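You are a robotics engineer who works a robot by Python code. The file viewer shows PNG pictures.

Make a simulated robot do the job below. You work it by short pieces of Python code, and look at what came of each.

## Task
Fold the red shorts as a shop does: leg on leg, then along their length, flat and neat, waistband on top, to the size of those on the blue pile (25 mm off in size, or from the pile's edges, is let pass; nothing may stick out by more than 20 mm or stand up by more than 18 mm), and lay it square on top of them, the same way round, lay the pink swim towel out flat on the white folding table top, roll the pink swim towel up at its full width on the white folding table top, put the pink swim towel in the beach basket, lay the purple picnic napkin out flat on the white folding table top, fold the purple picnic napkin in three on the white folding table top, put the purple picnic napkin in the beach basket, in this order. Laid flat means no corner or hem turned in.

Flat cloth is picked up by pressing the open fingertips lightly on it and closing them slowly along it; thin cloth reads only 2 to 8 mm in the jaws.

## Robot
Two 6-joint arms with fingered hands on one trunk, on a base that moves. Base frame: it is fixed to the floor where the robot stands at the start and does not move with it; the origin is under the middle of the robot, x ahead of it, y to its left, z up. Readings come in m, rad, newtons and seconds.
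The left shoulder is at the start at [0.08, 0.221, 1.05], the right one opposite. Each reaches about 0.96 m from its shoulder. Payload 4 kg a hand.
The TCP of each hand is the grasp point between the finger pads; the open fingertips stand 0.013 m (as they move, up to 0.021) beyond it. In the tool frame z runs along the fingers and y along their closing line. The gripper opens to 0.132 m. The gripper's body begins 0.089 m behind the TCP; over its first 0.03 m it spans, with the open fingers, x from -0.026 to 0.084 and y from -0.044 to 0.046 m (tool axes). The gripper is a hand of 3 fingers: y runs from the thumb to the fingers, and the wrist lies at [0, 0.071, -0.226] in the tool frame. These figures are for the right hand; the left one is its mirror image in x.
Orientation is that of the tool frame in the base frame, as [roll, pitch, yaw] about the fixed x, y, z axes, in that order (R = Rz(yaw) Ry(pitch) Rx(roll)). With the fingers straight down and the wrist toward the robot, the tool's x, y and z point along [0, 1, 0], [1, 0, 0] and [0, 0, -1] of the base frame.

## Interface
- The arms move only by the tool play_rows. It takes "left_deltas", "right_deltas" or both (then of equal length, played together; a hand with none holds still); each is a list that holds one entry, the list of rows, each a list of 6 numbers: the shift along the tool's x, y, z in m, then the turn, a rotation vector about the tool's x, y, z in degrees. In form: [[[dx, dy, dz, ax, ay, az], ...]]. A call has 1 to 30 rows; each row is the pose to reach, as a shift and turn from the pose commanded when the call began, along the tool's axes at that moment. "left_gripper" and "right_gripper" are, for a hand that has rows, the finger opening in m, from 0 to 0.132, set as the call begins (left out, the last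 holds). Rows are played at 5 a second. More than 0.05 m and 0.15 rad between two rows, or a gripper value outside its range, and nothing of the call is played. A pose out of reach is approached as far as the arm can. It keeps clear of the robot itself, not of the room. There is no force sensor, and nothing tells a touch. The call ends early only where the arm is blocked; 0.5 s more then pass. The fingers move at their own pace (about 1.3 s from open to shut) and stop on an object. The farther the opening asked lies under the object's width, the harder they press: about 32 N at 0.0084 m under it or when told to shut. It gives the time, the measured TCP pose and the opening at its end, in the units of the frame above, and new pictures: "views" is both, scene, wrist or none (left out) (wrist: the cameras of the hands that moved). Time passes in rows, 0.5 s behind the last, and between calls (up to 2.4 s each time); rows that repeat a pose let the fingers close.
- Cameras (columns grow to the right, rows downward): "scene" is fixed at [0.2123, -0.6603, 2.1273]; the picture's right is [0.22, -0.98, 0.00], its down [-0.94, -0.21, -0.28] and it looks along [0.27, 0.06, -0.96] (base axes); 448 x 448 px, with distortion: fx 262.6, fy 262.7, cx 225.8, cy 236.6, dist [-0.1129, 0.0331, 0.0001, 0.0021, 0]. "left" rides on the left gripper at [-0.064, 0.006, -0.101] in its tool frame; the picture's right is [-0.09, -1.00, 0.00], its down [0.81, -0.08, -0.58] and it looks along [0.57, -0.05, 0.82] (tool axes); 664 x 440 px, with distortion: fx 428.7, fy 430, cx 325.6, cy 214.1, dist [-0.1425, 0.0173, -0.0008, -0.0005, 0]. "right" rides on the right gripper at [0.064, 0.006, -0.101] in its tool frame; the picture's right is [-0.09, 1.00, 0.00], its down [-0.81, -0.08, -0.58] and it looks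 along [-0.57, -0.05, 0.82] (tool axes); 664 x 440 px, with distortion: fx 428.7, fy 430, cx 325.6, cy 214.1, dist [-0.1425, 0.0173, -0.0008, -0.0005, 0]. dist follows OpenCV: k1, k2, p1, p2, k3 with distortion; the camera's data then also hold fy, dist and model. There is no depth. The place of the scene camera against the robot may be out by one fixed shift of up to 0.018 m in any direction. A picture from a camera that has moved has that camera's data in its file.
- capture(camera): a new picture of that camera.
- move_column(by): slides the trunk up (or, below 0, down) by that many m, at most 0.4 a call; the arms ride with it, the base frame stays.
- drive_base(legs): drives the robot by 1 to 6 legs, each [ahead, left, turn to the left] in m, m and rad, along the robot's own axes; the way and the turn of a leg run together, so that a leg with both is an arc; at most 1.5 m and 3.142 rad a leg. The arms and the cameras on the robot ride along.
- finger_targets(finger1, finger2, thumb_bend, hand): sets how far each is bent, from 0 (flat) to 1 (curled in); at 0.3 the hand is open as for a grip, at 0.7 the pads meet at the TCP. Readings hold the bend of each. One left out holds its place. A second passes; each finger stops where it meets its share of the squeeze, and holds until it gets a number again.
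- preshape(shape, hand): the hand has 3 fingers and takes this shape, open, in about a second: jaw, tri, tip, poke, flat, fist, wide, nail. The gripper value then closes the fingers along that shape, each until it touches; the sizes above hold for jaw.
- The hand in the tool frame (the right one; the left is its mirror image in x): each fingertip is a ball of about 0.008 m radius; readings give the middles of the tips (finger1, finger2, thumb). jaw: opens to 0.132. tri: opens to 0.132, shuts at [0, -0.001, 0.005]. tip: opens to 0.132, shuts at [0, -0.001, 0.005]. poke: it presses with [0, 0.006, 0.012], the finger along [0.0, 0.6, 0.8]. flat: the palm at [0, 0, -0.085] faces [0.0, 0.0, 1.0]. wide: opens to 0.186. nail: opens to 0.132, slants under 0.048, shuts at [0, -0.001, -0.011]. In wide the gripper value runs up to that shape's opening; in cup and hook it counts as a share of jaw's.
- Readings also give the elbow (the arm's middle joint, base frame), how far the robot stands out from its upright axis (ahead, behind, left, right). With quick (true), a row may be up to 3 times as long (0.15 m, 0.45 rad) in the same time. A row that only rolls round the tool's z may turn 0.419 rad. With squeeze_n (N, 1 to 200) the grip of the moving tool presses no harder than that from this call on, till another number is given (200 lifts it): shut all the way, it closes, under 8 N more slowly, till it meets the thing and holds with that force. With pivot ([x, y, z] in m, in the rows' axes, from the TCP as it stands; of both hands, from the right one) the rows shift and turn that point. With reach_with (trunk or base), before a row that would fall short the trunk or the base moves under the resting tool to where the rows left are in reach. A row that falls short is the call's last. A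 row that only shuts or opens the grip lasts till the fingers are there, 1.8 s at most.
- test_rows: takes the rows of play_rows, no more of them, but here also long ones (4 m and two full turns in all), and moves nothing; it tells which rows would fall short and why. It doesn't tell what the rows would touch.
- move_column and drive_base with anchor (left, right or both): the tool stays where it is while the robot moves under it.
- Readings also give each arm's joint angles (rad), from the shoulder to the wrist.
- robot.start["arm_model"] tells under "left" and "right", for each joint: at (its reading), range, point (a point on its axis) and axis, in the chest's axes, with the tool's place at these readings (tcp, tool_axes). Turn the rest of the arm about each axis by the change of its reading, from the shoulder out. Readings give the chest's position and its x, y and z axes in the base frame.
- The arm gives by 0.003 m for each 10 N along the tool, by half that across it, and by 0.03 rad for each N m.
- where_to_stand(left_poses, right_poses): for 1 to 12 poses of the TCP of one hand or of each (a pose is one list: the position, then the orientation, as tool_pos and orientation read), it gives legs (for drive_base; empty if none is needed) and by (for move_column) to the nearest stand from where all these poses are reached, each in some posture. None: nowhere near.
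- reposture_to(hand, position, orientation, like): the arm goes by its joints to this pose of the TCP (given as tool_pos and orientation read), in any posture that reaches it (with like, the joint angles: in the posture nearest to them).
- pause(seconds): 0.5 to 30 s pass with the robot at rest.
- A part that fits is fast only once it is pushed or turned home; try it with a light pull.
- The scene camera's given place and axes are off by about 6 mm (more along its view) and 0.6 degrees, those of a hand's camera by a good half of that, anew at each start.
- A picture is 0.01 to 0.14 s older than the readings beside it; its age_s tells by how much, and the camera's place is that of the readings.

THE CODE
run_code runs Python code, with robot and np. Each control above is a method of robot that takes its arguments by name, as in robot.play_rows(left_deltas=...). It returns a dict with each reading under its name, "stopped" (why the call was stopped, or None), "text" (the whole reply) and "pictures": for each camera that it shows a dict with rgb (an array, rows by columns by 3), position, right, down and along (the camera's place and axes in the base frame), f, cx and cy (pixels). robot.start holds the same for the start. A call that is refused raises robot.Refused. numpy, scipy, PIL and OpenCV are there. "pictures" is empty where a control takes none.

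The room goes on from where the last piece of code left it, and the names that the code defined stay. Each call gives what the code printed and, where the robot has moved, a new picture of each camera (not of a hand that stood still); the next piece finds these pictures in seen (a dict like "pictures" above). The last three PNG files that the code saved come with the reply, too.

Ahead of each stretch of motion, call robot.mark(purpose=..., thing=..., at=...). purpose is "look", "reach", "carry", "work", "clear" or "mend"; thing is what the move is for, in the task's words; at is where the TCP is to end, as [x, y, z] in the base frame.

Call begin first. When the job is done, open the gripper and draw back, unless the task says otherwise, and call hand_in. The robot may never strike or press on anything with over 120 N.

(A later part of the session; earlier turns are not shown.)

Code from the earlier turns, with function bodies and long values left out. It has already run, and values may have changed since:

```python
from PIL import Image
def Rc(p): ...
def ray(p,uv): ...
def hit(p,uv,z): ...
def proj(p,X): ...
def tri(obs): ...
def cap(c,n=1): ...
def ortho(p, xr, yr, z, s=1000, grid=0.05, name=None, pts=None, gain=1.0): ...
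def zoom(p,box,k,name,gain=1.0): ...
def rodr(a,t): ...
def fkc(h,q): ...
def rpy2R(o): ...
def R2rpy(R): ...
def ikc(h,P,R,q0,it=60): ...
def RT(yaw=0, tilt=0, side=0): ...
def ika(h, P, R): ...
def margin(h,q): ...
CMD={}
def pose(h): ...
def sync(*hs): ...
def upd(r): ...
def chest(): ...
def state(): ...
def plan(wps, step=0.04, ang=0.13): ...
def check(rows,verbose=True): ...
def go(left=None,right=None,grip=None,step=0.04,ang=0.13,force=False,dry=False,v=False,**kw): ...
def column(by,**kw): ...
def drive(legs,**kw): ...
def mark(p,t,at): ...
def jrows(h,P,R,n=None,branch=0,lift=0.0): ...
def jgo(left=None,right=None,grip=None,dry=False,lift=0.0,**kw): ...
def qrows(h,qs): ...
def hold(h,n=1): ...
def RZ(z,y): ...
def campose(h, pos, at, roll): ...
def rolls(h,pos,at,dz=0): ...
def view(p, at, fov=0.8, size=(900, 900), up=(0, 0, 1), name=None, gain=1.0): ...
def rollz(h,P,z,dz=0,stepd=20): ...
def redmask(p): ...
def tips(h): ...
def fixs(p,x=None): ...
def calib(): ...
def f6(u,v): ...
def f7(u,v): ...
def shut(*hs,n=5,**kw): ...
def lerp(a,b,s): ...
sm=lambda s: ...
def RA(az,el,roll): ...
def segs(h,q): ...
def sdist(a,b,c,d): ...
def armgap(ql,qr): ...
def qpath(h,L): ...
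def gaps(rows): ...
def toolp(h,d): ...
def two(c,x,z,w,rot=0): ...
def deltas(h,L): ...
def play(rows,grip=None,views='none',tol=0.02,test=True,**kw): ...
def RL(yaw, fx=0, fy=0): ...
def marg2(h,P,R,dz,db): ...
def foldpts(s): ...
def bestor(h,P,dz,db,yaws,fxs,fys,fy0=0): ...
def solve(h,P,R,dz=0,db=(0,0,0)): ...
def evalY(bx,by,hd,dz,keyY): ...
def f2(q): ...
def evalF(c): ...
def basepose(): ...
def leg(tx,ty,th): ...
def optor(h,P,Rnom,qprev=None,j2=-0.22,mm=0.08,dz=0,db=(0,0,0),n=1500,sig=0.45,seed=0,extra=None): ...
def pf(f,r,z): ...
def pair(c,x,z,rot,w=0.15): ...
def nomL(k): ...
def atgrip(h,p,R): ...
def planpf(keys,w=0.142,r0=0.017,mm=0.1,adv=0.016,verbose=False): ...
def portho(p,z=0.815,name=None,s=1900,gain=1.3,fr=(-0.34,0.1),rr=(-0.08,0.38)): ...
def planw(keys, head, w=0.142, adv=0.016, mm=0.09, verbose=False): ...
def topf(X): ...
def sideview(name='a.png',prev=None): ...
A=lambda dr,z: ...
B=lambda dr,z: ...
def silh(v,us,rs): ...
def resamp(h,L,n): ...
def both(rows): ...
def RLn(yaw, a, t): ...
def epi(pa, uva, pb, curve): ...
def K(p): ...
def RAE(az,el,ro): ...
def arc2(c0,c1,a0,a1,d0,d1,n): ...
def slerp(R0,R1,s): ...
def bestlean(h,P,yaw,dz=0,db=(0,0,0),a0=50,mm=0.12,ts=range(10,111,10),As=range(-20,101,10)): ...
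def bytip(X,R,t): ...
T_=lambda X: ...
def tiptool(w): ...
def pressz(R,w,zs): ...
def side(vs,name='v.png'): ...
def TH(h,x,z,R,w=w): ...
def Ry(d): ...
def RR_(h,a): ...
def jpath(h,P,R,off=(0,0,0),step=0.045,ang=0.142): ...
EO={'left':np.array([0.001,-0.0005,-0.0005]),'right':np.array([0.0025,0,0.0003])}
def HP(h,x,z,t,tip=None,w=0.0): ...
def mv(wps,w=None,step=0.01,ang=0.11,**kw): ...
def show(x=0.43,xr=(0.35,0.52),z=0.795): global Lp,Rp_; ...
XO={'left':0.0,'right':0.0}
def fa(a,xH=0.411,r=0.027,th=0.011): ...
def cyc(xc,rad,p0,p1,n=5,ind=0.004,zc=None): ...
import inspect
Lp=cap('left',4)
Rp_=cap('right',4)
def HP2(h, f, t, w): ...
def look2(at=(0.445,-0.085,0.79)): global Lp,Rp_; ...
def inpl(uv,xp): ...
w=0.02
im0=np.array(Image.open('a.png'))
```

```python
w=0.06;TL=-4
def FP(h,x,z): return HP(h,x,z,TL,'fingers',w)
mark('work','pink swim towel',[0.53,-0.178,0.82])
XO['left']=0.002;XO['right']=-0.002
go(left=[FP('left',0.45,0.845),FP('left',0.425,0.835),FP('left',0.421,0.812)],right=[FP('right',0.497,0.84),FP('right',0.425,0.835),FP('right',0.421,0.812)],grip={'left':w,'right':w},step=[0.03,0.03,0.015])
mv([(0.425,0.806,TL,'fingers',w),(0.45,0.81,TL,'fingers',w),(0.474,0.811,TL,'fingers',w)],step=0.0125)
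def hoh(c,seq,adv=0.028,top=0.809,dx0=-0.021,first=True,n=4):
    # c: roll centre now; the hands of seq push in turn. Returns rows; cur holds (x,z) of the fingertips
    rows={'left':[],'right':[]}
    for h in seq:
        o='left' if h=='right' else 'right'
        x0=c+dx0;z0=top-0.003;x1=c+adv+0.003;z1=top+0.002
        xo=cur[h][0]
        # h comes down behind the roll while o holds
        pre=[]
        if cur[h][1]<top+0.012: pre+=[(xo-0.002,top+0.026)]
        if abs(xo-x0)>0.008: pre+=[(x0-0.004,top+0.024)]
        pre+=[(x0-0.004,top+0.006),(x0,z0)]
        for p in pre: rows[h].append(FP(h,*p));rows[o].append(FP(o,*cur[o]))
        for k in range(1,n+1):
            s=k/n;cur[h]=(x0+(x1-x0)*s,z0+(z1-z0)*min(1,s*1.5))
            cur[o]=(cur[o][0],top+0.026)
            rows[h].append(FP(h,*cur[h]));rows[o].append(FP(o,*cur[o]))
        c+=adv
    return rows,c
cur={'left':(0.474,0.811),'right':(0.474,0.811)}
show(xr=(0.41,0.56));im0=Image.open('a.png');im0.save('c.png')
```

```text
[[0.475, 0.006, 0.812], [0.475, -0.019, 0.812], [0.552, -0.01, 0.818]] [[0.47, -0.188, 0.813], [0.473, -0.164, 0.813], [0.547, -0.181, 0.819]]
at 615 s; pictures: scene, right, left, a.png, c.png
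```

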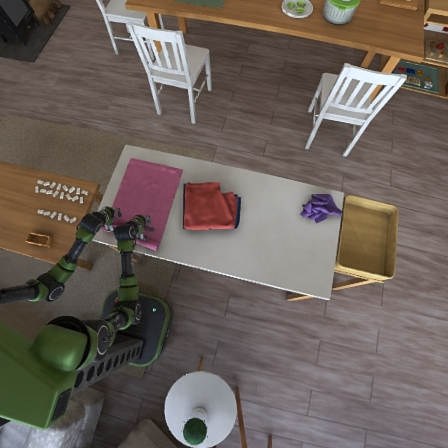

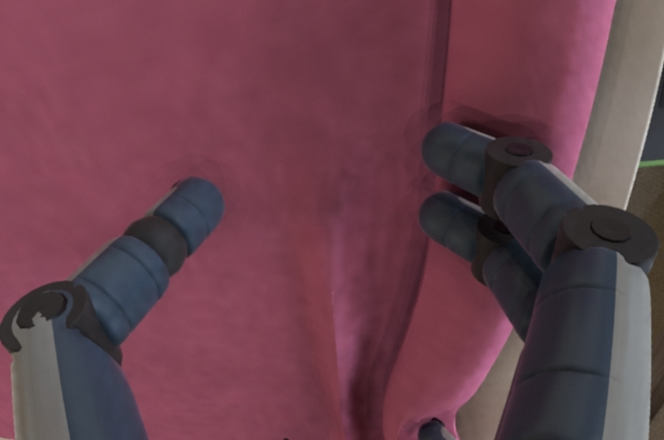

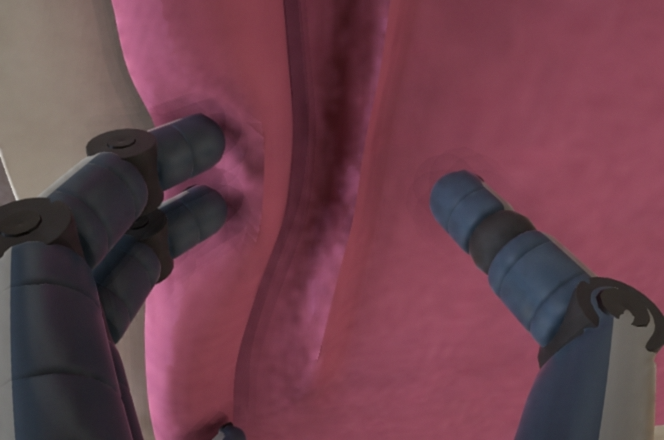

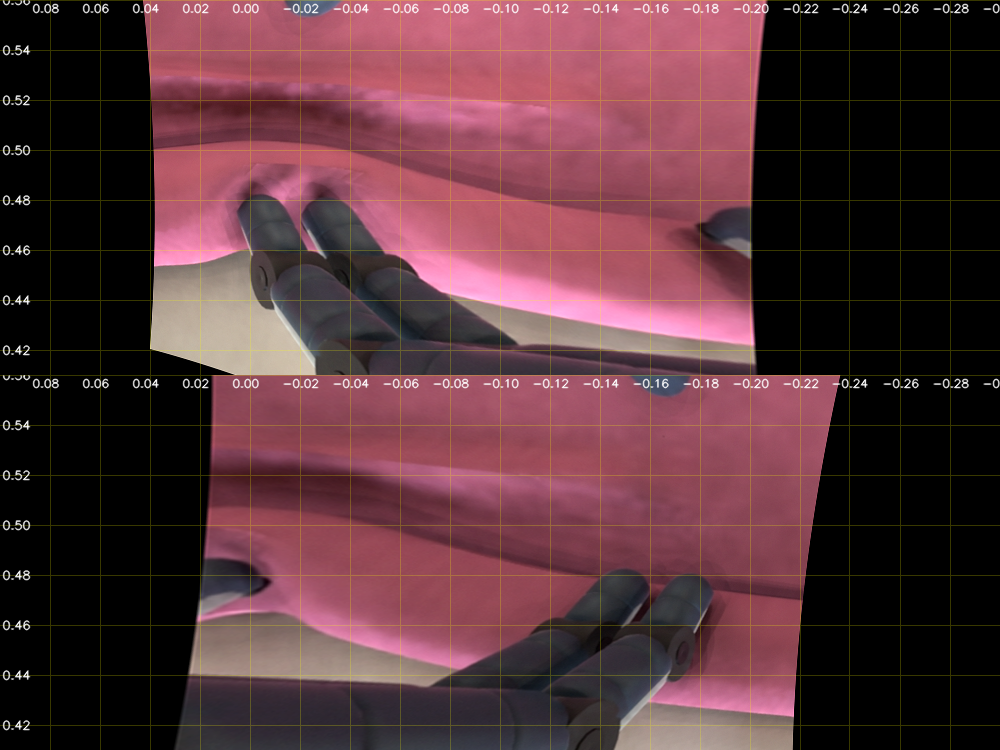

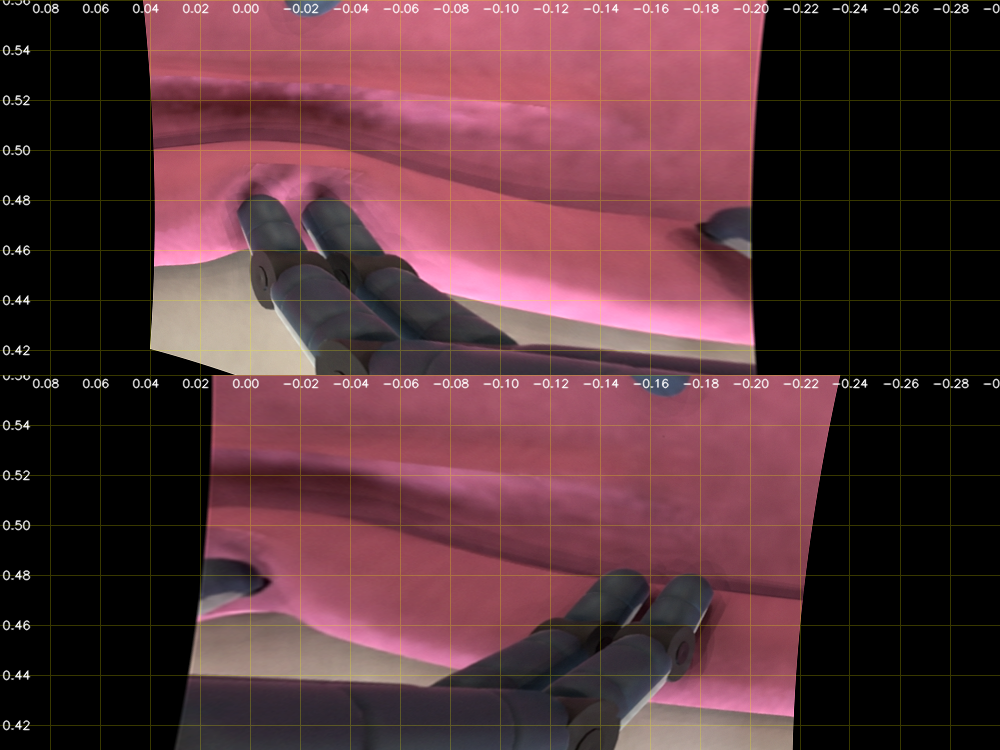

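```python
def RS(h,pitch=8,roll=0,yaw=0):
    # palm-down: fingers forward, camera up; roll>0 lowers the thumb side; yaw>0 turns the fingers inward
    s=1 if h=='right' else -1
    R=np.array([[0,0,s],[0,-s,0],[1,0,0.]]).T
    return rodr([0,0,1],s*np.radians(yaw))@rodr([0,1,0],np.radians(pitch))@rodr([1,0,0],-s*np.radians(roll))@R
C,A=chest();print(C)
for h in ('left','right'):
    print(h,np.linalg.det(RS(h)),[ (j['range']) for j in robot.start['arm_model'][h]['joints']] if isinstance(robot.start['arm_model'][h],dict) and 'joints' in robot.start['arm_model'][h] else '')
    print((RS(h,0,5)@tiptool(0.08).T).T.round(3))
    for dz in (0,-0.1,-0.2):
      for X in (0.45,0.55,0.65,0.75,0.85):
        P=np.array([X,-0.01 if h=='left' else -0.178,0.83]);Cc=C+[0,0,dz]
        Sx=ika(h,A.T@(P-Cc),A.T@RS(h,8,5))
        Sx=sorted(Sx,key=lambda q:-margin(h,q))[:2]
        print(h,dz,X,[(np.round(q,2).tolist(),round(margin(h,q),2),(A@fkc(h,q)[2][2]+Cc).round(2).tolist()) for q in Sx if margin(h,q)>-0.2])
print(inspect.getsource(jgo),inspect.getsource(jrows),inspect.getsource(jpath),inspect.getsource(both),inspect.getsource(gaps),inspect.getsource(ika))
```

```text
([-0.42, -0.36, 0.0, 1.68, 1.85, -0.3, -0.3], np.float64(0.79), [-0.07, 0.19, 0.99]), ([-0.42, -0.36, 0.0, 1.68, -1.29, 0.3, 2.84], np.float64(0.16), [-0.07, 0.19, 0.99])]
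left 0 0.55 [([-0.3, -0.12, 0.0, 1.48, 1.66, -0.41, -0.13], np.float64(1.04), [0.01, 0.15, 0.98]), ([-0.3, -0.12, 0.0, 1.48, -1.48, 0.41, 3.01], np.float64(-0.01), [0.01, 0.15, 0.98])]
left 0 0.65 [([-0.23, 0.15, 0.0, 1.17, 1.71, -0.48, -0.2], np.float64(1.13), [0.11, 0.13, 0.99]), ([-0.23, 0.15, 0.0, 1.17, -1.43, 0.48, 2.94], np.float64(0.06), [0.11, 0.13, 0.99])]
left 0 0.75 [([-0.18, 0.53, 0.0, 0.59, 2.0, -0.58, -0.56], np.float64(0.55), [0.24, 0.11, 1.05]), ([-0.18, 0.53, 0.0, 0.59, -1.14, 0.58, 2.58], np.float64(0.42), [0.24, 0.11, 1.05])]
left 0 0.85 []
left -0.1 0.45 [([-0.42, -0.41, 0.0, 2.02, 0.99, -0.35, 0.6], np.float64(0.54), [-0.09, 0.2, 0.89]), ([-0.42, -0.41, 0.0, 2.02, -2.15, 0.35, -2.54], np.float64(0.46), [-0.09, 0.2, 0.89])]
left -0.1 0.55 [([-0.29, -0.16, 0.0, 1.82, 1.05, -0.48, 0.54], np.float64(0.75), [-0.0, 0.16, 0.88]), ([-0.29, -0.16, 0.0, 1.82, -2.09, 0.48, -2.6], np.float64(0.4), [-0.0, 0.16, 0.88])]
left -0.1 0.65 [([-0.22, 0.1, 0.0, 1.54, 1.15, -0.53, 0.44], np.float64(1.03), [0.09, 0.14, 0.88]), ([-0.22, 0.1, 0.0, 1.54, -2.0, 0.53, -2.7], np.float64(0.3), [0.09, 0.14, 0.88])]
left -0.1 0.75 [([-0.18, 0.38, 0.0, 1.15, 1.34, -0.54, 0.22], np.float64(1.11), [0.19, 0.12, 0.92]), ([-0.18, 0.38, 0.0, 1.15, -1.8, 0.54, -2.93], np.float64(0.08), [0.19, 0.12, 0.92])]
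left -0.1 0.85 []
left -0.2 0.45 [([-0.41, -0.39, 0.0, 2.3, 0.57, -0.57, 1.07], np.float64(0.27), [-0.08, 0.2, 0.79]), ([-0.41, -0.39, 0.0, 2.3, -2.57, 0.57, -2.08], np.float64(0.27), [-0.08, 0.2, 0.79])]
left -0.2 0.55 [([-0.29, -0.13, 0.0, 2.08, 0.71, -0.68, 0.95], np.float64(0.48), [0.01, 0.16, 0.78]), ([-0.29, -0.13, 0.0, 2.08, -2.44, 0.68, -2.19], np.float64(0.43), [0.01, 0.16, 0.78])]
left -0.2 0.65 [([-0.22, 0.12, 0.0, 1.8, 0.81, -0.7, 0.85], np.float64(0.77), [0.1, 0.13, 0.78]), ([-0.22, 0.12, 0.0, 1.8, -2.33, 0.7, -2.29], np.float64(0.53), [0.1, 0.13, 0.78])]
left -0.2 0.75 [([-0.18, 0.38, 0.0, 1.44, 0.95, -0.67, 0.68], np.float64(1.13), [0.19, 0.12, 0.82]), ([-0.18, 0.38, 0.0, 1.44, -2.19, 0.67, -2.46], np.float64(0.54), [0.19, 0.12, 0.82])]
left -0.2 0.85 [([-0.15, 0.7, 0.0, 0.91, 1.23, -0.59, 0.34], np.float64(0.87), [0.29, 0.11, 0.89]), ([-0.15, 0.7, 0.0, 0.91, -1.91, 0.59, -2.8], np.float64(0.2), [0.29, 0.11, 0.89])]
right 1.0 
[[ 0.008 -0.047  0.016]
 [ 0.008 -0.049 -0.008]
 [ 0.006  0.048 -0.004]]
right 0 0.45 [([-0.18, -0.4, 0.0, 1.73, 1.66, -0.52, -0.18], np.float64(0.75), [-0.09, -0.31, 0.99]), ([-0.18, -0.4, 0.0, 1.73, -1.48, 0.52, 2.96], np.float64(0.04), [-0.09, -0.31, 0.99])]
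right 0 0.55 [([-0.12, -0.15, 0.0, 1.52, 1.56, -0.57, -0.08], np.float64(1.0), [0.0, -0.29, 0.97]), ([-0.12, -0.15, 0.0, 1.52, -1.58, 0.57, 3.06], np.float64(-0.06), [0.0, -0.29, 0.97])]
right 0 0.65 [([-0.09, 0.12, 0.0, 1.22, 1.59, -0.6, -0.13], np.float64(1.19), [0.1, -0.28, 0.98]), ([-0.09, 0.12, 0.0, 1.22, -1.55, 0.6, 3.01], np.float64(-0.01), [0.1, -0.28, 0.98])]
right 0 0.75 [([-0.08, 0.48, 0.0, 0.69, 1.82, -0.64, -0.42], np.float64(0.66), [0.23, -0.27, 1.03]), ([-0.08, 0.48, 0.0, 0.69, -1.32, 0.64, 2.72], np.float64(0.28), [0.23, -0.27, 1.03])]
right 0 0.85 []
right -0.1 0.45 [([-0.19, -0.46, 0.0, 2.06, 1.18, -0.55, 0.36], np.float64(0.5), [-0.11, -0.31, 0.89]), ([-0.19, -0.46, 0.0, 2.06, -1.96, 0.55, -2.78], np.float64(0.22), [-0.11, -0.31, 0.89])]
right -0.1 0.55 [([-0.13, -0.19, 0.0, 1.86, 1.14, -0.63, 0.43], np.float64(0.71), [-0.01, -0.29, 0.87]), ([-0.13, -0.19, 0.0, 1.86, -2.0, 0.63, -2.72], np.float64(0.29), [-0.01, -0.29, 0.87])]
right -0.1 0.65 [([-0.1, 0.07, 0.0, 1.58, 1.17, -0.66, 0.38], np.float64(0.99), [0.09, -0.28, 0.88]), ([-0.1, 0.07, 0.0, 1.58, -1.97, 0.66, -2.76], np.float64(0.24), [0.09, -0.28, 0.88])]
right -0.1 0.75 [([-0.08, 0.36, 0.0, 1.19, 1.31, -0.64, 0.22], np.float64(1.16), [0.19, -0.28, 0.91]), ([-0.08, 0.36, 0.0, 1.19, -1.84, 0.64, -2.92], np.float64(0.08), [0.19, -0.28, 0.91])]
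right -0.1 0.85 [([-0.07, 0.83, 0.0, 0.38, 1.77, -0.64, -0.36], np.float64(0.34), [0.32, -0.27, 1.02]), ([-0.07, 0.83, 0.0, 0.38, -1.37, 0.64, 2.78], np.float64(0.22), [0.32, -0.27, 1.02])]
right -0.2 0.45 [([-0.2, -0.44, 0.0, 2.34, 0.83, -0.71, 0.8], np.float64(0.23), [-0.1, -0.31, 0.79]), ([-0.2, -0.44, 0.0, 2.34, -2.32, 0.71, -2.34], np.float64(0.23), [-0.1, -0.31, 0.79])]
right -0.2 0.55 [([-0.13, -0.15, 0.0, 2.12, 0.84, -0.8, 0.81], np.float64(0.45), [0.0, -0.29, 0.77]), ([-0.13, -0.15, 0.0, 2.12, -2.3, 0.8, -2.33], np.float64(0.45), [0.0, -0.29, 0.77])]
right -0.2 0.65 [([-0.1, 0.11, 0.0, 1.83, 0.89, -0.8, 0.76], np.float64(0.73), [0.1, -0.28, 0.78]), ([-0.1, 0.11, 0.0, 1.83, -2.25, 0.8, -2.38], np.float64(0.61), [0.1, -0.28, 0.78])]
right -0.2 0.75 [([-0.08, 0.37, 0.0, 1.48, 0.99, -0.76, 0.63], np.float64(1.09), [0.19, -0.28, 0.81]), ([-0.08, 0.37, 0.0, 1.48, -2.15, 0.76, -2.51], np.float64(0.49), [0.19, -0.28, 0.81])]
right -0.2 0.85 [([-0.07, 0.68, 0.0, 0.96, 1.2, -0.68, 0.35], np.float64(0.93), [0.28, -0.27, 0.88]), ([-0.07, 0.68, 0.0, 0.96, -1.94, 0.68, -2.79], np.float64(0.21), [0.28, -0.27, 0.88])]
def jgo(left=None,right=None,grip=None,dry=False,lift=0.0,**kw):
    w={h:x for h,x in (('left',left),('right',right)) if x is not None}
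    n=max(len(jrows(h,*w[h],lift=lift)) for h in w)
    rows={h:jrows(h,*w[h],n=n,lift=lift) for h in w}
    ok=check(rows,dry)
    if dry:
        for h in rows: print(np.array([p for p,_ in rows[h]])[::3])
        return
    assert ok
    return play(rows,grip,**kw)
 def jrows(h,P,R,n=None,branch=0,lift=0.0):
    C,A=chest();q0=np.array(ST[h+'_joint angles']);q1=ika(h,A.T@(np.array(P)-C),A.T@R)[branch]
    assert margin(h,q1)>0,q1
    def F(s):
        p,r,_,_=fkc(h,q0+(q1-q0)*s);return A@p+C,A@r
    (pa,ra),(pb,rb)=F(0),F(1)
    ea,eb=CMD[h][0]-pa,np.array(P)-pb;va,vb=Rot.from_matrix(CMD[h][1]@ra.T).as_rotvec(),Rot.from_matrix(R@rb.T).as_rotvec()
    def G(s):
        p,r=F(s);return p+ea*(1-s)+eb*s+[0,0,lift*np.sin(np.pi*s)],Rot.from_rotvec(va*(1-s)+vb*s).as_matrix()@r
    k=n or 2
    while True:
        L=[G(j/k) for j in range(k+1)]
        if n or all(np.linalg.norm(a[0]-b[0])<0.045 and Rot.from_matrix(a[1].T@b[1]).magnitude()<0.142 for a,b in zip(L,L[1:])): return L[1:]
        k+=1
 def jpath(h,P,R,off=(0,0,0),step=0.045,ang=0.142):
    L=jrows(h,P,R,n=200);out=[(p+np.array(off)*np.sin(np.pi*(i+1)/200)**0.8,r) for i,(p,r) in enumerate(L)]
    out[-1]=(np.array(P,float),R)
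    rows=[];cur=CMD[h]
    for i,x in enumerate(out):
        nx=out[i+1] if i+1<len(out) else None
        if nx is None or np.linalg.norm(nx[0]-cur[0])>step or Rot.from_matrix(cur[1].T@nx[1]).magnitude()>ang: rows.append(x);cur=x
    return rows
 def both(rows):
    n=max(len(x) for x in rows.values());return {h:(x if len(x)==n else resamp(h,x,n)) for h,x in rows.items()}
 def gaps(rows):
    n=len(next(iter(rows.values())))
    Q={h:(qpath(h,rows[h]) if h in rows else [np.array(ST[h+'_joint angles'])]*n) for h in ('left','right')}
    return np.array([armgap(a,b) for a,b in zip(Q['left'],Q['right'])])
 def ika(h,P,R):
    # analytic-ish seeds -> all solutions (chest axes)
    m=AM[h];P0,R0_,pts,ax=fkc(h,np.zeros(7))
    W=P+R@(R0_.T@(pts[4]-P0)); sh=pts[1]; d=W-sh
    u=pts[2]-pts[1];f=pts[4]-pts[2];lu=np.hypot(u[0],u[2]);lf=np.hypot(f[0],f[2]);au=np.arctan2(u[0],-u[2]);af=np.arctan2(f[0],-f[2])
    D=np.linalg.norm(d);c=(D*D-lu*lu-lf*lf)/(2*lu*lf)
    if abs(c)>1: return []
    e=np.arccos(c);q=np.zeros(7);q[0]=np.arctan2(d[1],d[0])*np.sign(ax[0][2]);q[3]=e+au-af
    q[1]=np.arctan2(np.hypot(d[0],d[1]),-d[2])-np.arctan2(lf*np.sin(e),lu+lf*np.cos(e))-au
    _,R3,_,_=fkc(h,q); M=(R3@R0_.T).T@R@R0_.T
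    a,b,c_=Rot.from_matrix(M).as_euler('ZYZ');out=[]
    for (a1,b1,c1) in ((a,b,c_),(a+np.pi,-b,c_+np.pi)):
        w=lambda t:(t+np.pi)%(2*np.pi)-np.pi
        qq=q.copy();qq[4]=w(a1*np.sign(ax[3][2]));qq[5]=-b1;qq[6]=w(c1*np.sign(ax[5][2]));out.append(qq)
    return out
at 615 s; pictures: none, as the robot has not moved
```

```python
mark('mend','pink swim towel',[0.45,-0.008,0.80])
XO['left']=0;XO['right']=0
go(left=[FP('left',0.47,0.84),HP('left',0.509,0.825,8,'thumb',w)],right=[FP('right',0.472,0.845),FP('right',0.45,0.87)],step=0.025)
show(xr=(0.39,0.56))
```

```text
[[0.435, 0.006, 0.836], [0.434, -0.018, 0.836], [0.511, -0.009, 0.826]] [[0.449, -0.188, 0.871], [0.452, -0.164, 0.872], [0.526, -0.181, 0.878]]
at 617 s; pictures: scene, right, left, a.png
```

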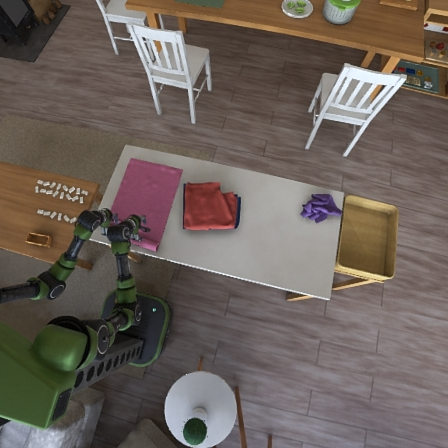

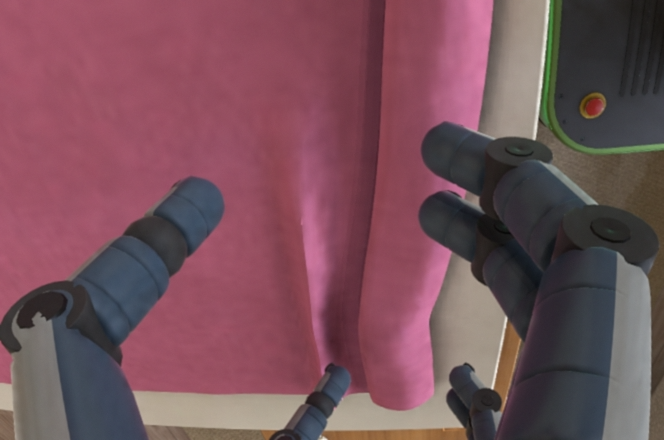

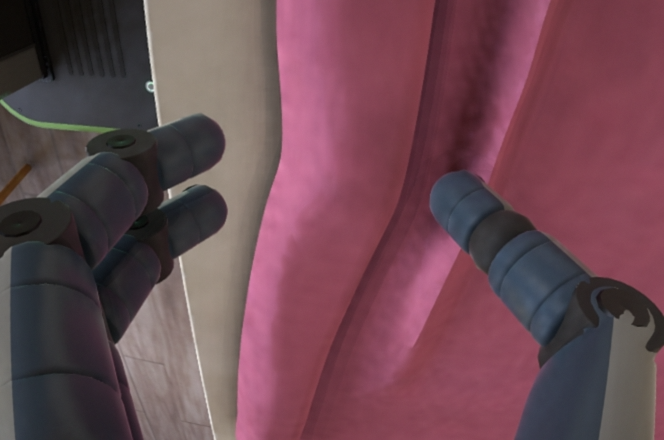

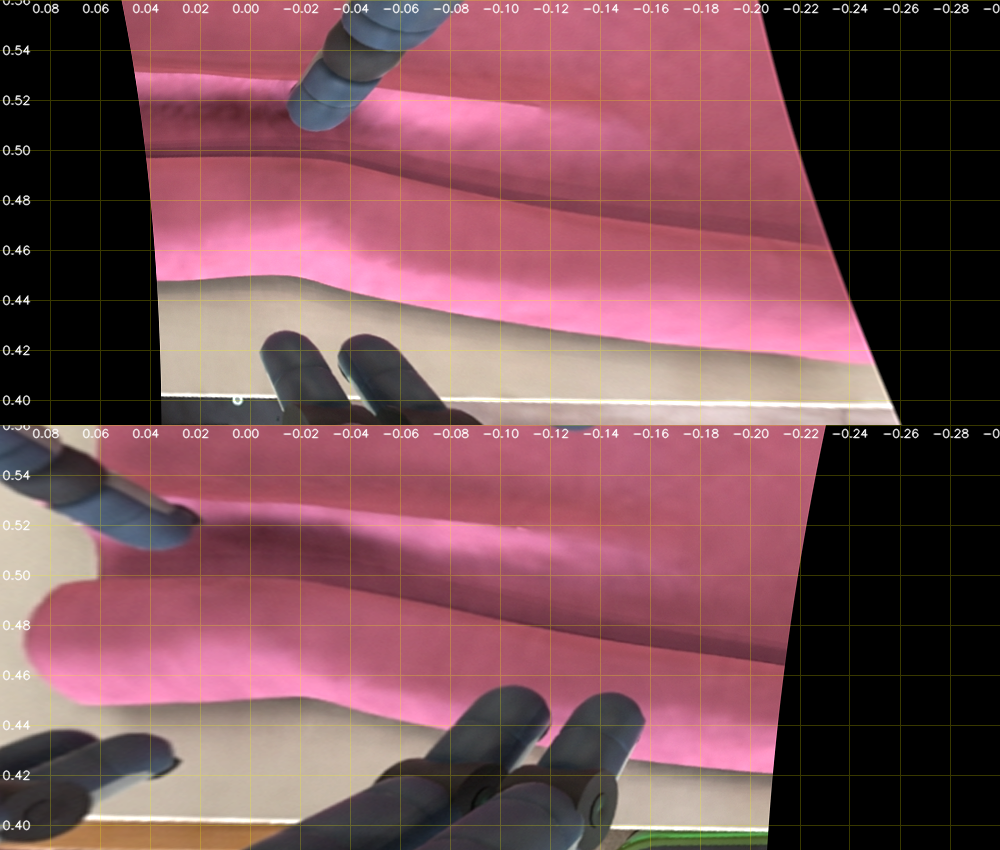

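```python
go(left=[HP('left',0.508,0.7895,10,'thumb',w),HP('left',0.476,0.7895,10,'thumb',w),HP('left',0.482,0.83,6,'thumb',w)],step=[0.013,0.008,0.02])
show(xr=(0.39,0.56))
```

```text
[[0.406, 0.008, 0.836], [0.406, -0.017, 0.836], [0.483, -0.008, 0.829]] [[0.449, -0.188, 0.871], [0.452, -0.164, 0.871], [0.526, -0.181, 0.878]]
at 619 s; pictures: scene, left, a.png
```

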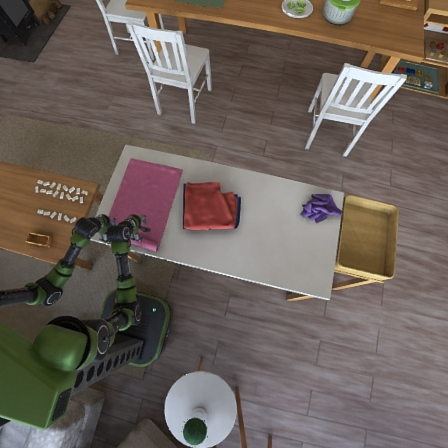

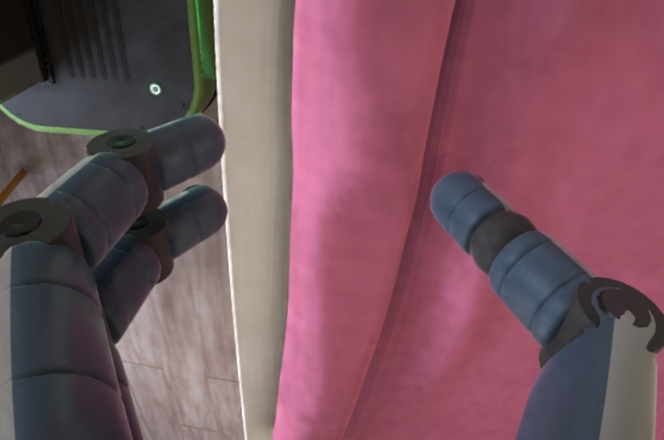

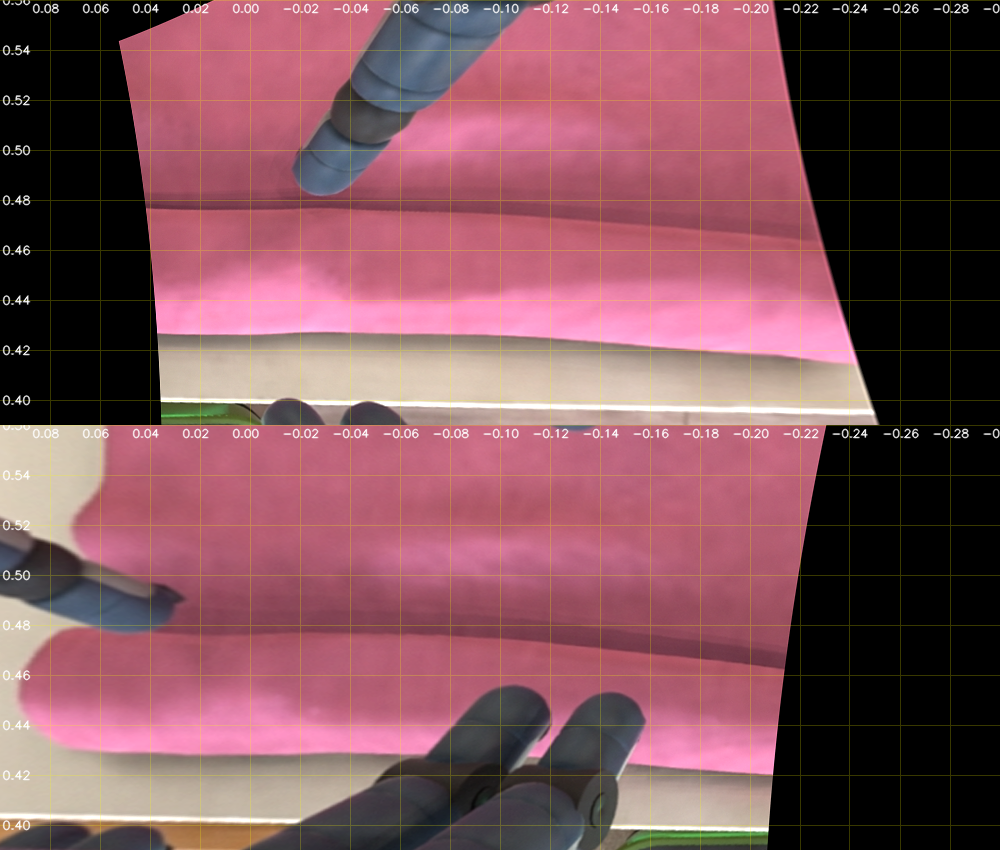

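```python
PIT=11;ROL=6;YS={'left':-0.008,'right':-0.180};DX={'left':0.004,'right':-0.004};DZ={'left':0.0,'right':0.0}
def SP(h,c,z,s,pitch=None):
    # contact on top of the roll at x=c, height z, at s behind the TCP along the fingers
    R=RS(h,PIT if pitch is None else pitch,ROL);sg=1 if h=='right' else -1
    v=R@np.array([-sg*0.0165,0,-s]);P=np.array([c+DX[h],YS[h],z+DZ[h]])-v;P[1]=YS[h]
    return (P,R)
tg={h:SP(h,0.448,0.835,0.0) for h in ('left','right')}
rows=both({h:jpath(h,*tg[h],off=(0,0.02 if h=='left' else -0.02,0.03)) for h in tg})
print(check(rows),gaps(rows).round(3))
for h in rows: print(np.array([p for p,_ in rows[h]]).round(3).tolist())
```

```text
chk left n 33 margin 0.30 elbowz 0.98 jump 0.11 qend [-0.4  -0.37  0.    1.79  1.36 -0.32  0.22]  []
chk right n 33 margin 0.29 elbowz 0.97 jump 0.10 qend [-0.18 -0.43  0.    1.85  1.39 -0.53  0.11]  []
True [ 0.058  0.048  0.025 -0.001 -0.019 -0.025 -0.028 -0.031 -0.038 -0.043 -0.047 -0.048 -0.056 -0.064 -0.069 -0.068 -0.061 -0.054 -0.056 -0.056 -0.056 -0.054
 -0.054 -0.047 -0.025 -0.003  0.016  0.034  0.044  0.05   0.056  0.061  0.062]
[[0.438, -0.025, 0.838], [0.433, -0.043, 0.838], [0.428, -0.061, 0.84], [0.424, -0.079, 0.844], [0.42, -0.095, 0.849], [0.417, -0.111, 0.857], [0.414, -0.124, 0.866], [0.412, -0.135, 0.875], [0.412, -0.144, 0.884], [0.412, -0.151, 0.894], [0.412, -0.157, 0.904], [0.414, -0.161, 0.914], [0.416, -0.164, 0.924], [0.419, -0.164, 0.934], [0.422, -0.163, 0.943], [0.426, -0.161, 0.951], [0.431, -0.156, 0.957], [0.436, -0.151, 0.963], [0.441, -0.144, 0.966], [0.446, -0.135, 0.969], [0.451, -0.126, 0.969], [0.455, -0.116, 0.967], [0.46, -0.105, 0.964], [0.463, -0.093, 0.958], [0.466, -0.081, 0.951], [0.468, -0.07, 0.942], [0.469, -0.058, 0.931], [0.469, -0.047, 0.919], [0.468, -0.036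, 0.905], [0.465, -0.026, 0.889], [0.461, -0.017, 0.873], [0.456, -0.009, 0.855], [0.455, -0.008, 0.851]]
[[0.48, -0.162, 0.876], [0.474, -0.145, 0.873], [0.469, -0.129, 0.873], [0.464, -0.113, 0.874], [0.459, -0.098, 0.878], [0.454, -0.084, 0.883], [0.451, -0.071, 0.889], [0.448, -0.062, 0.896], [0.446, -0.054, 0.904], [0.444, -0.047, 0.911], [0.443, -0.042, 0.92], [0.443, -0.039, 0.928], [0.443, -0.037, 0.936], [0.444, -0.036, 0.944], [0.446, -0.038, 0.951], [0.448, -0.041, 0.958], [0.451, -0.045, 0.963], [0.453, -0.051, 0.967], [0.456, -0.057, 0.97], [0.459, -0.065, 0.971], [0.462, -0.074, 0.97], [0.465, -0.084, 0.968], [0.467, -0.095, 0.964], [0.469, -0.105, 0.958], [0.469, -0.116, 0.95], [0.47, -0.127, 0.941], [0.469, -0.138, 0.93], [0.467, -0.148, 0.918], [0.464, -0.157, 0.904], [0.46, -0.166, 0.889], [0.456, -0.172, 0.875], [0.451, -0.178, 0.861], [0.447, -0.18, 0.851]]
at 619 s; pictures: none, as the robot has not moved
```

```python
def swing(h,P,R,off,n):
    P0,R0=CMD[h];return [(P0+(P-P0)*s+np.array(off)*np.sin(np.pi*s)**0.8,slerp(R0,R,s)) if s<1 else (P,R) for s in np.arange(1,n+1)/n]
rows={h:swing(h,*tg[h],(0,0.035 if h=='left' else -0.02,0.04),17) for h in tg}
print(check(rows),gaps(rows).round(3))
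for h in rows: print(np.round(qpath(h,rows[h]),2)[::2])
print(robot.test_rows(**{h+'_deltas':deltas(h,rows[h]) for h in rows})['text'][:600])
```

```text
chk left n 17 margin -0.14 elbowz 0.98 jump 6.20 qend [-0.4  -0.37  0.    1.79  1.36 -0.32  0.22] BAD [(2, [-0.45, 0.01, 0.0, 1.98, -0.28, -1.25, -3.06]), (3, [-0.47, -0.03, 0.0, 2.02, -0.3, -1.19, -3.14]), (4, [-0.49, -0.07, 0.0, 2.04, -0.32, -1.12, 3.06])]
chk right n 17 margin -0.13 elbowz 0.97 jump 6.20 qend [-0.18 -0.43  0.    1.85  1.39 -0.53  0.11] BAD [(2, [-0.36, -0.01, 0.0, 2.05, -0.33, -1.16, -3.07]), (3, [-0.38, -0.05, 0.0, 2.08, -0.34, -1.09, 3.13]), (4, [-0.39, -0.09, 0.0, 2.11, -0.34, -1.01, 3.04])]
False [0.055 0.05  0.047 0.046 0.048 0.049 0.048 0.047 0.047 0.047 0.049 0.05  0.053 0.056 0.059 0.062 0.062]
[[-0.41  0.07  0.    1.9  -0.22 -1.35 -2.89]
 [-0.45  0.01  0.    1.98 -0.28 -1.25 -3.06]
 [-0.49 -0.07  0.    2.04 -0.32 -1.12  3.06]
 [-0.51 -0.15  0.    2.08 -0.34 -0.96  2.89]
 [-0.53 -0.23  0.    2.09 -0.34 -0.77  2.71]
 [-0.53 -0.31  0.    2.06 -0.29 -0.57  2.47]
 [-0.51 -0.36  0.    2.   -0.08 -0.36  2.08]
 [-0.46 -0.38  0.    1.92  0.58 -0.24  1.21]
 [-0.4  -0.37  0.    1.79  1.36 -0.32  0.22]]
[[-0.32  0.07  0.    1.98 -0.3  -1.27 -2.89]
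 [-0.36 -0.01  0.    2.05 -0.33 -1.16 -3.07]
 [-0.39 -0.09  0.    2.11 -0.34 -1.01  3.04]
 [-0.41 -0.19  0.    2.13 -0.33 -0.84  2.84]
 [-0.41 -0.28  0.    2.13 -0.27 -0.66  2.6 ]
 [-0.39 -0.35  0.    2.1  -0.08 -0.47  2.24]
 [-0.34 -0.41  0.    2.05  0.38 -0.33  1.58]
 [-0.27 -0.44  0.    1.96  1.05 -0.37  0.7 ]
 [-0.18 -0.43  0.    1.85  1.39 -0.53  0.11]]
left hand would fall short: row 4, 5, 6, 7, 8, 9, 10, 11, 12, 13, 14, 15, 16, 17 (row 4: joint 6 at its end (1 is at the shoulder); short by 0.009 m and 0.122 rad; another posture of the arm reaches the last pose; with reach_with the robot looks for a place from which the rows are in reach)
right hand would fall short: row 3, 4, 5, 6, 7, 8, 9, 10, 11, 12, 13, 14, 15, 16, 17 (row 3: joint 6 at its end (1 is at the shoulder); short by 0.006 m and 0.105 rad; another posture of the arm reaches the last pose; with reach_with the robot looks for a place from which the rows are in reach)
left fingert
at 619 s; pictures: scene
```

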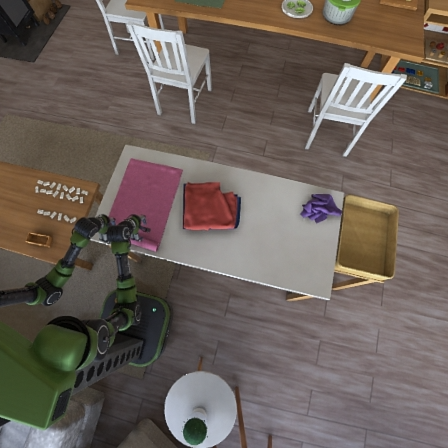

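```python
for dz in (0.13,0.16):
    rows={h:jrows(h,tg[h][0]+[0,0,dz],tg[h][1],branch=1) for h in tg}
    n=max(len(r) for r in rows.values())
    rows={h:jrows(h,tg[h][0]+[0,0,dz],tg[h][1],branch=1,n=n) for h in tg}
    print(check(rows),gaps(rows).round(3))
    for h in rows: print(np.array([p for p,_ in rows[h]]).round(3)[::2].tolist())
    print(robot.test_rows(**{h+'_deltas':deltas(h,rows[h]) for h in rows})['text'][:300])
    for h in tg:
        print([np.round(ika(h,A.T@(SP(h,X,0.805,0.04)[0]+[0,0,dz]-C),A.T@tg[h][1])[1][3:],2).tolist() for X in (0.45,0.55,0.65,0.75,0.8)])
```

```text
chk left n 21 margin 0.24 elbowz 0.98 jump 0.50 qend [-0.39 -0.39  0.    2.19 -2.49  0.54 -2.16]  []
chk right n 21 margin 0.22 elbowz 0.97 jump 0.27 qend [-0.19 -0.46  0.    2.25 -2.25  0.68 -2.42]  []
True [0.066 0.074 0.081 0.089 0.096 0.103 0.111 0.118 0.125 0.132 0.139 0.146 0.136 0.121 0.105 0.09  0.078 0.068 0.061 0.059 0.062]
[[0.463, 0.01, 0.842], [0.497, 0.044, 0.861], [0.523, 0.071, 0.894], [0.539, 0.087, 0.934], [0.545, 0.089, 0.976], [0.542, 0.078, 1.012], [0.532, 0.057, 1.037], [0.517, 0.031, 1.046], [0.498, 0.007, 1.038], [0.477, -0.008, 1.015], [0.455, -0.008, 0.981]]
[[0.499, -0.198, 0.884], [0.523, -0.236, 0.904], [0.538, -0.266, 0.935], [0.545, -0.285, 0.971], [0.545, -0.29, 1.007], [0.539, -0.281, 1.036], [0.528, -0.262, 1.055], [0.513, -0.236, 1.059], [0.495, -0.21, 1.047], [0.473, -0.189, 1.02], [0.447, -0.18, 0.981]]
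left hand would fall short: row 16 (row 16: joint 6 at its end (1 is at the shoulder); short by 0.007 m and 0.07 rad; another posture of the arm reaches the last pose; with reach_with the robot looks for a place from which the rows are in reach)
left fingertips at the last pose, as now bent (base fr
[[2.01, -2.31, 0.52, -2.36], [1.77, -2.22, 0.6, -2.44], [1.45, -2.11, 0.61, -2.58], [0.98, -1.87, 0.57, -2.86], [0.55, -1.57, 0.56, 3.07]]
[[2.06, -2.15, 0.67, -2.55], [1.83, -2.15, 0.72, -2.55], [1.52, -2.08, 0.72, -2.62], [1.08, -1.92, 0.67, -2.83], [0.73, -1.74, 0.64, -3.06]]
chk left n 22 margin 0.24 elbowz 0.98 jump 0.21 qend [-0.39 -0.38  0.    2.27 -2.57  0.62 -2.07]  []
chk right n 22 margin 0.10 elbowz 0.97 jump 1.31 qend [-0.19 -0.44  0.    2.33 -2.34  0.74 -2.32] BAD [(13, [-0.23, -0.25, 0.0, 2.19, -2.76, 0.0, -1.32])]
False [0.066 0.073 0.081 0.088 0.095 0.102 0.109 0.116 0.123 0.129 0.136 0.143 0.135 0.12  0.105 0.09  0.076 0.066 0.058 0.055 0.056 0.062]
[[0.464, 0.009, 0.844], [0.5, 0.041, 0.867], [0.527, 0.067, 0.903], [0.544, 0.082, 0.947], [0.55, 0.085, 0.994], [0.547, 0.074, 1.035], [0.537, 0.054, 1.064], [0.521, 0.028, 1.078], [0.503, 0.004, 1.075], [0.484, -0.012, 1.057], [0.465, -0.013, 1.028]]
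[[0.5, -0.197, 0.886], [0.525, -0.233, 0.91], [0.541, -0.263, 0.945], [0.549, -0.281, 0.985], [0.549, -0.286, 1.025], [0.542, -0.278, 1.06], [0.531, -0.26, 1.083], [0.516, -0.235, 1.093], [0.5, -0.21, 1.086], [0.481, -0.189, 1.065], [0.459, -0.18, 1.031]]
left hand would fall short: row 16, 17, 18, 19, 20, 21, 22 (row 16: joint 6 at its end (1 is at the shoulder); short by 0.007 m and 0.052 rad; another posture of the arm reaches the last pose; with reach_with the robot looks for a place from which the rows are in reach)
left fingertips at the last p
[[2.09, -2.41, 0.58, -2.24], [1.85, -2.32, 0.65, -2.33], [1.53, -2.2, 0.66, -2.45], [1.09, -2.0, 0.61, -2.7], [0.74, -1.78, 0.57, -2.96]]
[[2.15, -2.24, 0.72, -2.44], [1.91, -2.22, 0.77, -2.44], [1.6, -2.16, 0.76, -2.51], [1.18, -2.02, 0.71, -2.7], [0.87, -1.88, 0.67, -2.89]]
at 619 s; pictures: scene
```

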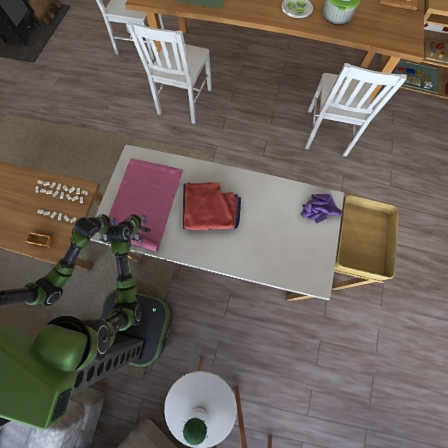

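```python
rows0=both({h:jpath(h,*tg[h]) for h in tg})
n=len(rows0['left'])
for oy in (0.06,0.09,0.12):
    rows={}
    for h in tg:
        P0=CMD[h][0];sg=1 if h=='left' else -1
        rows[h]=[(P0+(tg[h][0]-P0)*s+np.array([0,sg*oy,0.09])*max(0,np.sin(np.pi*s))**0.8,r) for s,(p,r) in zip(np.arange(1,n+1)/n,rows0[h])]
        rows[h][-1]=tg[h]
    print(oy,n,check(rows),gaps(rows).round(3))
    # lowest camera / wrist points
    print([min((p+r@np.array([(0.084 if h=='right' else -0.084),0,-0.1]))[2] for p,r in rows[h]).round(3) for h in rows])
    if gaps(rows).min()>0.04: break
print(robot.test_rows(**{h+'_deltas':deltas(h,rows[h][:18]) for h in rows})['text'][:200])
```

```text
chk left n 33 margin 0.24 elbowz 0.98 jump 0.19 qend [-0.4  -0.37  0.    1.79  1.36 -0.32  0.22]  []
chk right n 33 margin 0.22 elbowz 0.97 jump 0.14 qend [-0.18 -0.43  0.    1.85  1.39 -0.53  0.11]  []
0.06 33 True [0.108 0.146 0.161 0.171 0.181 0.189 0.197 0.204 0.211 0.216 0.221 0.225 0.228 0.23  0.232 0.232 0.232 0.231 0.229 0.226 0.222 0.218 0.213 0.207 0.2   0.192
 0.18  0.168 0.148 0.125 0.104 0.083 0.062]
[np.float64(0.894), np.float64(0.915)]
every row is in reach
left fingertips at the last pose, as now bent (base frame): [[0.433, 0.043, 0.969], [0.453, 0.055, 0.974], [0.463, 0.047, 0.897]]
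right fingertips at the last pose, as now bent (
at 619 s; pictures: scene
```

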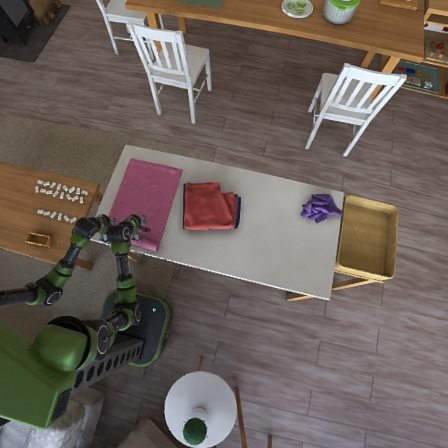

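```python
print([r[:,0].round(1).tolist() for p,r in rows0['right'][::4]])
print([r[:,2].round(1).tolist() for p,r in rows0['right'][::4]])
rows={}
for h in tg:
    P0=CMD[h][0];sg=1 if h=='left' else -1
    rows[h]=[(P0+(tg[h][0]-P0)*s+np.array([0,sg*0.03,0.07])*max(0,np.sin(np.pi*s))**0.8,r) for s,(p,r) in zip(np.arange(1,n+1)/n,rows0[h])]
    rows[h][-1]=tg[h]
print(check(rows),gaps(rows).round(3))
print([np.round([(p+r@np.array([(0.084 if h=='right' else -0.084),0,-0.1])) for p,r in rows[h]][::4],2).tolist() for h in rows])
```

```text
[[-0.1, -1.0, -0.1], [-0.3, -0.8, -0.5], [-0.6, -0.4, -0.7], [-0.8, 0.1, -0.7], [-0.8, 0.5, -0.4], [-0.7, 0.7, 0.1], [-0.5, 0.7, 0.6], [-0.1, 0.4, 0.9], [0.2, 0.1, 1.0]]
[[0.1, 0.1, -1.0], [0.1, 0.5, -0.8], [0.1, 0.8, -0.5], [0.3, 0.9, -0.2], [0.5, 0.9, 0.1], [0.7, 0.7, 0.2], [0.9, 0.4, 0.2], [1.0, 0.1, 0.0], [1.0, 0.0, -0.2]]
chk left n 33 margin 0.25 elbowz 0.98 jump 0.19 qend [-0.4  -0.37  0.    1.79  1.36 -0.32  0.22]  []
chk right n 33 margin 0.24 elbowz 0.97 jump 0.14 qend [-0.18 -0.43  0.    1.85  1.39 -0.53  0.11]  []
True [0.1   0.131 0.14  0.145 0.149 0.153 0.157 0.16  0.163 0.166 0.168 0.17  0.171 0.172 0.173 0.173 0.172 0.172 0.171 0.169 0.167 0.165 0.162 0.159 0.156 0.152
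 0.144 0.136 0.121 0.104 0.088 0.074 0.062]
[[[0.45, 0.09, 0.94], [0.43, 0.13, 0.92], [0.4, 0.14, 0.89], [0.37, 0.12, 0.88], [0.34, 0.08, 0.88], [0.32, 0.04, 0.9], [0.32, 0.0, 0.93], [0.35, -0.01, 0.95], [0.37, -0.02, 0.95]], [[0.47, -0.28, 0.98], [0.44, -0.31, 0.95], [0.41, -0.32, 0.92], [0.38, -0.3, 0.9], [0.35, -0.26, 0.9], [0.33, -0.22, 0.91], [0.33, -0.18, 0.94], [0.34, -0.17, 0.96], [0.36, -0.17, 0.95]]]
at 619 s; pictures: none, as the robot has not moved
```

```python
mark('reach','pink swim towel',tg['right'][0])
play(rows);state()
def show2(xr=(0.38,0.62),z=0.797,s=2500):
    global Lp,Rp_
    Lp=cap('left',1);Rp_=cap('right',1)
    Image.fromarray(np.vstack([ortho(p,xr,(-0.3,0.1),z,s=s,gain=g,grid=0.02) for p,g in ((Lp,1.4),(Rp_,1.3))])).save('a.png')
    print(np.round(tips('left'),3).tolist(),np.round(tips('right'),3).tolist())
show2()
```

```text
left [ 0.4559 -0.0083  0.8499] err [ 0.0008 -0.0003 -0.0012] rot err 0.5 w 0.0598 q [-0.41 -0.36  0.    1.78  1.37 -0.3   0.2 ]
right [ 0.4506 -0.18    0.8522] err [0.0035 0.     0.0011] rot err 0.1 w 0.0595 q [-0.18 -0.42  0.    1.83  1.41 -0.52  0.08]
base [-0.0597, -0.0544, -0.003] chest [-0.0599, -0.0748, 1.3547] t 627.6
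[[0.464, 0.029, 0.865], [0.459, 0.031, 0.841], [0.459, -0.047, 0.844]] [[0.459, -0.217, 0.867], [0.454, -0.218, 0.843], [0.454, -0.142, 0.847]]
at 628 s; pictures: scene, right, left, a.png
```

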